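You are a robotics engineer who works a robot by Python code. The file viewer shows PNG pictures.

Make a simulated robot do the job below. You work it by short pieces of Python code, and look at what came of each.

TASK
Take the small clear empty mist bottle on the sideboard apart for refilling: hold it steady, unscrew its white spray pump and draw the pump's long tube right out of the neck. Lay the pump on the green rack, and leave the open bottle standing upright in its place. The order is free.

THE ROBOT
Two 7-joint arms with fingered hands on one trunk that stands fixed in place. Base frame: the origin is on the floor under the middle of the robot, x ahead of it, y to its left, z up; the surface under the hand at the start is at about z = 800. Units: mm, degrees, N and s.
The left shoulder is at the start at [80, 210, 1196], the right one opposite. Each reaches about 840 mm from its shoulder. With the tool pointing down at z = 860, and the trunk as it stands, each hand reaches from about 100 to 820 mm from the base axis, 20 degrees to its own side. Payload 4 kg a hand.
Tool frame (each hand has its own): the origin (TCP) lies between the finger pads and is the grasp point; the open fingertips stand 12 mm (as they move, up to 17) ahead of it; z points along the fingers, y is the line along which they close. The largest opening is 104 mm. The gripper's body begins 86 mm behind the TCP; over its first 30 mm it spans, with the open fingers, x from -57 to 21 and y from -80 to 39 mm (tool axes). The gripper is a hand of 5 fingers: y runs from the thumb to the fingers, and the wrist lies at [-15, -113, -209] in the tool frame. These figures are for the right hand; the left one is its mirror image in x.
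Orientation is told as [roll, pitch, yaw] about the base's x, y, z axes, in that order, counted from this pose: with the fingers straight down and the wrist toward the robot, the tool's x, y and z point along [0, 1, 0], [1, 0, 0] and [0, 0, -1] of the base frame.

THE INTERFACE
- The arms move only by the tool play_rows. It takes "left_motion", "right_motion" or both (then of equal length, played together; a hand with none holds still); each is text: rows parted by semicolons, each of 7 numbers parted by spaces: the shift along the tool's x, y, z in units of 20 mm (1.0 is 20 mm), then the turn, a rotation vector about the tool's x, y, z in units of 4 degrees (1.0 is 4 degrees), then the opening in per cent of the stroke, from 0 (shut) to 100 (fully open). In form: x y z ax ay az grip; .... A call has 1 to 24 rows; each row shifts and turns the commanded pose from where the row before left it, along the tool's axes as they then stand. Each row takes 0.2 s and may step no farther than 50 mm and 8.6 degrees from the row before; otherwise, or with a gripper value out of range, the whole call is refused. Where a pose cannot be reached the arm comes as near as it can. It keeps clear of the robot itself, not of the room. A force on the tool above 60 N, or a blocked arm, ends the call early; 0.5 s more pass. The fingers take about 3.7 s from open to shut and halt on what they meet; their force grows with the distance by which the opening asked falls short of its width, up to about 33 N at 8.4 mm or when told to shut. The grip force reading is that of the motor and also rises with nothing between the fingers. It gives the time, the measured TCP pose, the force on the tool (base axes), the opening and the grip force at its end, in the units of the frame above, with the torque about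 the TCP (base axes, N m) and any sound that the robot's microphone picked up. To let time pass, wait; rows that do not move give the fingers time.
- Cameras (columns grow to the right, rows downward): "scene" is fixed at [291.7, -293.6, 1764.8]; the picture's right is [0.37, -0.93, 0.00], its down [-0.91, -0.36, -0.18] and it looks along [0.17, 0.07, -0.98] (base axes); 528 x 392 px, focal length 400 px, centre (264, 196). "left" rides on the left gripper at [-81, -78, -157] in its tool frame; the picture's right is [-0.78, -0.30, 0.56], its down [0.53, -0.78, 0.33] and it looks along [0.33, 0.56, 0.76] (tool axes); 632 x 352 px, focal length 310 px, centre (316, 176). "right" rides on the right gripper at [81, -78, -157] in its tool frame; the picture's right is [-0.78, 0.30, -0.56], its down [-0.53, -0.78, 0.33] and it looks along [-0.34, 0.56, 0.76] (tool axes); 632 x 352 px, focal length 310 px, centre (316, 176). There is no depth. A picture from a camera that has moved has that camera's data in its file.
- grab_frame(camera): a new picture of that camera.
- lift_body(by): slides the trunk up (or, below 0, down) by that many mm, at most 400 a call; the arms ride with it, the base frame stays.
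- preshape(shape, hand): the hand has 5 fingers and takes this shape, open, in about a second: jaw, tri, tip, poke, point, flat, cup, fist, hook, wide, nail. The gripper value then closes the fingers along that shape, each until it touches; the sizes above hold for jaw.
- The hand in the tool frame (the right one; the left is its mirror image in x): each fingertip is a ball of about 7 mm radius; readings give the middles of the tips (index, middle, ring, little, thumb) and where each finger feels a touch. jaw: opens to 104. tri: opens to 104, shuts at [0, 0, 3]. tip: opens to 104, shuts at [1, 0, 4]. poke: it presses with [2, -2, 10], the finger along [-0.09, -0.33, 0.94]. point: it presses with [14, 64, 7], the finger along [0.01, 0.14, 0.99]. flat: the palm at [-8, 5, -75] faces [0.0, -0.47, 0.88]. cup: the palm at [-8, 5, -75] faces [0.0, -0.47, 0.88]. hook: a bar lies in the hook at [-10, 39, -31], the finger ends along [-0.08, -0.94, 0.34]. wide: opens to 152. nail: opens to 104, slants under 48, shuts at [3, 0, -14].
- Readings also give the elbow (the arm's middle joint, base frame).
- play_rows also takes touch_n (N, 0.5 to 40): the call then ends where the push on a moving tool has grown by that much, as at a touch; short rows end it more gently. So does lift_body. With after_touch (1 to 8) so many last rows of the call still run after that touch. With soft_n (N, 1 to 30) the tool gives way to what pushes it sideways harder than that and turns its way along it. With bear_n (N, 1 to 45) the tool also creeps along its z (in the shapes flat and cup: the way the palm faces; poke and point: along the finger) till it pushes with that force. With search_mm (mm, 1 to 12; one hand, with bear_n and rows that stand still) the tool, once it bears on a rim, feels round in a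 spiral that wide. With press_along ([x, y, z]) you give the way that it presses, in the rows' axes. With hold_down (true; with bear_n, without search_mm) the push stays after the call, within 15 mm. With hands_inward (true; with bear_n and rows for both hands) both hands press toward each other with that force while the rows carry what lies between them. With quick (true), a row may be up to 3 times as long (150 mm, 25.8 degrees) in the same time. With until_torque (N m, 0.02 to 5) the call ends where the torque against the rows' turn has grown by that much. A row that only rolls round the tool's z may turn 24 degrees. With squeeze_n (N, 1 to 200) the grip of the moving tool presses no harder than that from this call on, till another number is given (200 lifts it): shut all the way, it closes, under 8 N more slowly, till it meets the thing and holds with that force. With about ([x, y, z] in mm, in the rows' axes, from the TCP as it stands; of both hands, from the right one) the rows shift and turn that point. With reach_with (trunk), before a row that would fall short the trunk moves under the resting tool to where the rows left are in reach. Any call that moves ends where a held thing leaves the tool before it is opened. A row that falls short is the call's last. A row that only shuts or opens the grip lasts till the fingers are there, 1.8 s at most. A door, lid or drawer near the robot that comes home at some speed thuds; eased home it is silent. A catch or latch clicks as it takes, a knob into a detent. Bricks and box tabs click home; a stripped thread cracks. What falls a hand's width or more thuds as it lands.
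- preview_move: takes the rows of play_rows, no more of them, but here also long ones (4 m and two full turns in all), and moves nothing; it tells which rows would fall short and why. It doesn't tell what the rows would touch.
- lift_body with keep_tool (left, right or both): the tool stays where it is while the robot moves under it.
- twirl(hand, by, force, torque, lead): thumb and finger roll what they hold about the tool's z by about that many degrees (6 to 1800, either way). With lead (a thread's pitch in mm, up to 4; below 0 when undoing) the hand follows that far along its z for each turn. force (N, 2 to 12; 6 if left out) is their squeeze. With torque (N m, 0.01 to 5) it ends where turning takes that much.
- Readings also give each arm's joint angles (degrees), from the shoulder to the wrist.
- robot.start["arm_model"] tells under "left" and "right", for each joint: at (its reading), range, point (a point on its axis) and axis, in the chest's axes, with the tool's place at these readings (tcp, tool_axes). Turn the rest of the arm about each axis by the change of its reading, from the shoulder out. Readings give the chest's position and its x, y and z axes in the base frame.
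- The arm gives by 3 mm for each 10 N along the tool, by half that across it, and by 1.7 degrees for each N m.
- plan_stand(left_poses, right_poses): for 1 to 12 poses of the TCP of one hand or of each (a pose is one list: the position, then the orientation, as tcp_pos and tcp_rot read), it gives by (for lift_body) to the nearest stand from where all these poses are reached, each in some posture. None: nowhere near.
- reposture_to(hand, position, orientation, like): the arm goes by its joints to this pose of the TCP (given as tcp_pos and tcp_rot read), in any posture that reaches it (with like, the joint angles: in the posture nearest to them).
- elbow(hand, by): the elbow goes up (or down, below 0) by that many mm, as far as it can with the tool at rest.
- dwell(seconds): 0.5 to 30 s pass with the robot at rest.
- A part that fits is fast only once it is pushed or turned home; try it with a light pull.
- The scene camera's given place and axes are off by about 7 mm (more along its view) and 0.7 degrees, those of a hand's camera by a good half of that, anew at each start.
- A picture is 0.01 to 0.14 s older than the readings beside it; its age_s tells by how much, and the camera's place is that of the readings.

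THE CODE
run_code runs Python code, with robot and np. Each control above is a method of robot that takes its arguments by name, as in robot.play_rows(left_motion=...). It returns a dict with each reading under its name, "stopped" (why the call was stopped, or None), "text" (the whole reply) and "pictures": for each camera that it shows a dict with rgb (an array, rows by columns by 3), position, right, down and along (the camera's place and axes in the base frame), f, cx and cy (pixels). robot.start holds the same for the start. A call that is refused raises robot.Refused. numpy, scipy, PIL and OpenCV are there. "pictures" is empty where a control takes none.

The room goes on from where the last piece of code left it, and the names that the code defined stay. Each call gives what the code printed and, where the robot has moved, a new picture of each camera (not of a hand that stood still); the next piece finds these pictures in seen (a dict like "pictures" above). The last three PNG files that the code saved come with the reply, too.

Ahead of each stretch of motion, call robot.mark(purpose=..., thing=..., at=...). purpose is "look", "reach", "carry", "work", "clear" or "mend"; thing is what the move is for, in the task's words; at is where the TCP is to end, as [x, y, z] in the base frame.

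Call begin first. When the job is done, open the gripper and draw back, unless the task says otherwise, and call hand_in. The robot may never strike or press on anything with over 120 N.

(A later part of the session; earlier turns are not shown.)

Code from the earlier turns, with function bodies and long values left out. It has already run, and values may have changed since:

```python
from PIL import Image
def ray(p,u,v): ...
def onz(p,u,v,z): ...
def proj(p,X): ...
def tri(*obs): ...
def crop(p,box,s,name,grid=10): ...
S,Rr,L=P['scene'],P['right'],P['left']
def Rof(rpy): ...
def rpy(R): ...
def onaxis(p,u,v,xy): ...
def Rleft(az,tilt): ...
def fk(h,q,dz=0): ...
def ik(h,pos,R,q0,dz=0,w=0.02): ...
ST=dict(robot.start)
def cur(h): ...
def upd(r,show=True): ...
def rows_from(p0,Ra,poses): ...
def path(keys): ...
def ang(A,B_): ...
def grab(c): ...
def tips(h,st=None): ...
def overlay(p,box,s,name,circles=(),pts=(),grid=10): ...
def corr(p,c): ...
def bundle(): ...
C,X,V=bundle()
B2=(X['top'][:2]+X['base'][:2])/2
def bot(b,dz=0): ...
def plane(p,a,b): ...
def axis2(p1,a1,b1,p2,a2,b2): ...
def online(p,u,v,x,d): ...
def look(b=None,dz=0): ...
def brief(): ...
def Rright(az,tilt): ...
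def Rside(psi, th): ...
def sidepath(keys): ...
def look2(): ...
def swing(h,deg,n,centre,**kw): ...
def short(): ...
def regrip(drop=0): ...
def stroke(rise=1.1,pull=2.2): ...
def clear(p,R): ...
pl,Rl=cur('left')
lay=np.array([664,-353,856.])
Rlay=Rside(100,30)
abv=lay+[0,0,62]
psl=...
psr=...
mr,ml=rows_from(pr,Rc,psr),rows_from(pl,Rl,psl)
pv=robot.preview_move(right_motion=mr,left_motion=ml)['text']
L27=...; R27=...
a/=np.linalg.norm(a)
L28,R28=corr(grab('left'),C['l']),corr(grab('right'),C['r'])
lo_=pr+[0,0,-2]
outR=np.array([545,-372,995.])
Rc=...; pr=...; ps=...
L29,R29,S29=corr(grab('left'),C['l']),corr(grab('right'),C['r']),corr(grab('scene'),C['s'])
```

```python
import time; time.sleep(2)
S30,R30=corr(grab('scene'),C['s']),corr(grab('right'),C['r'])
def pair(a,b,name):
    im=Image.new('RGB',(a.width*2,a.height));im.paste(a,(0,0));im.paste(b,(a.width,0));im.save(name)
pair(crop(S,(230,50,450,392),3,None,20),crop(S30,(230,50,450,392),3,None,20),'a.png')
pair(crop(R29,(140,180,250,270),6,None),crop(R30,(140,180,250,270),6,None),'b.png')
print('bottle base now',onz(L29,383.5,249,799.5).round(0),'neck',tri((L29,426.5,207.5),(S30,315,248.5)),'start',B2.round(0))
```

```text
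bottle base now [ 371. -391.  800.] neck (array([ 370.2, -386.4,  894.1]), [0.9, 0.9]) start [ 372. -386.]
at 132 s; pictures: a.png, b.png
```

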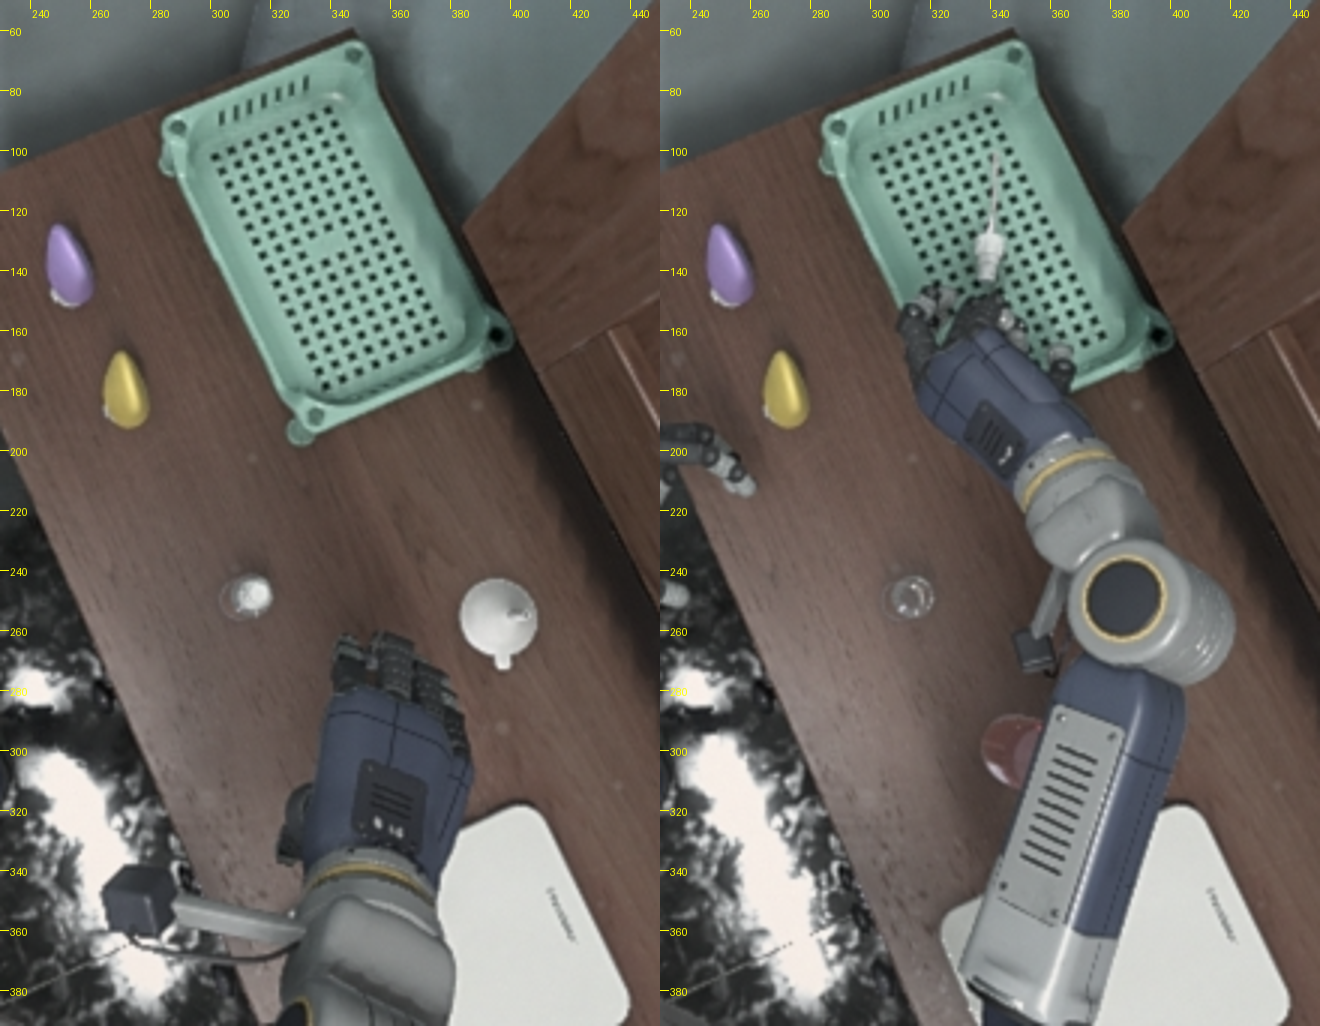

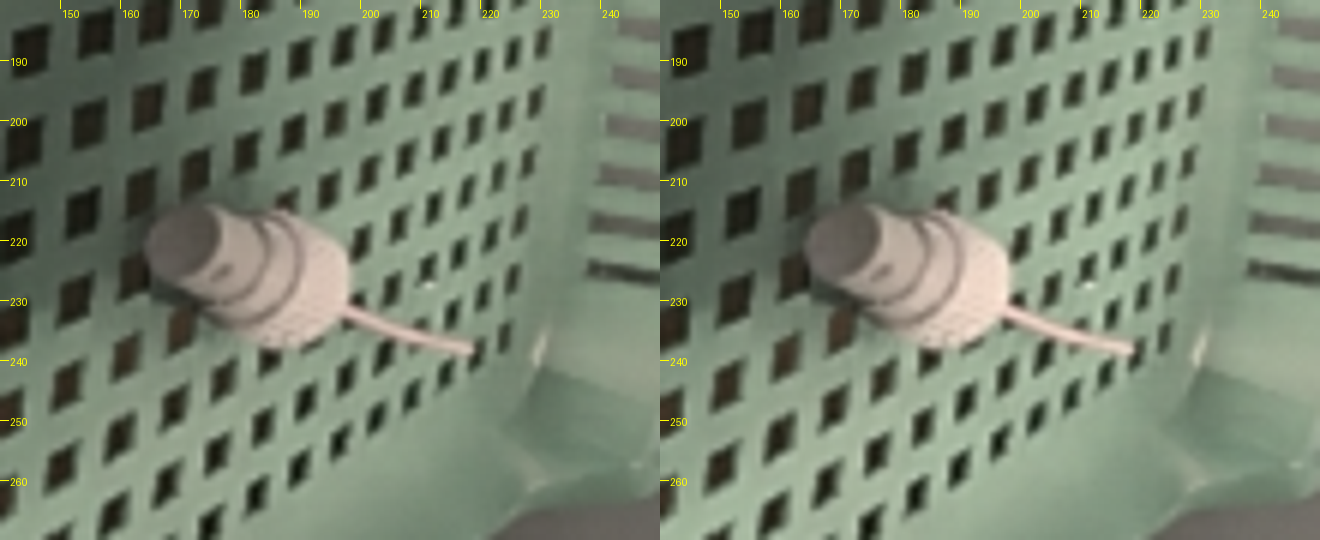

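Request:
hand_in()

```text
Handed in.
```

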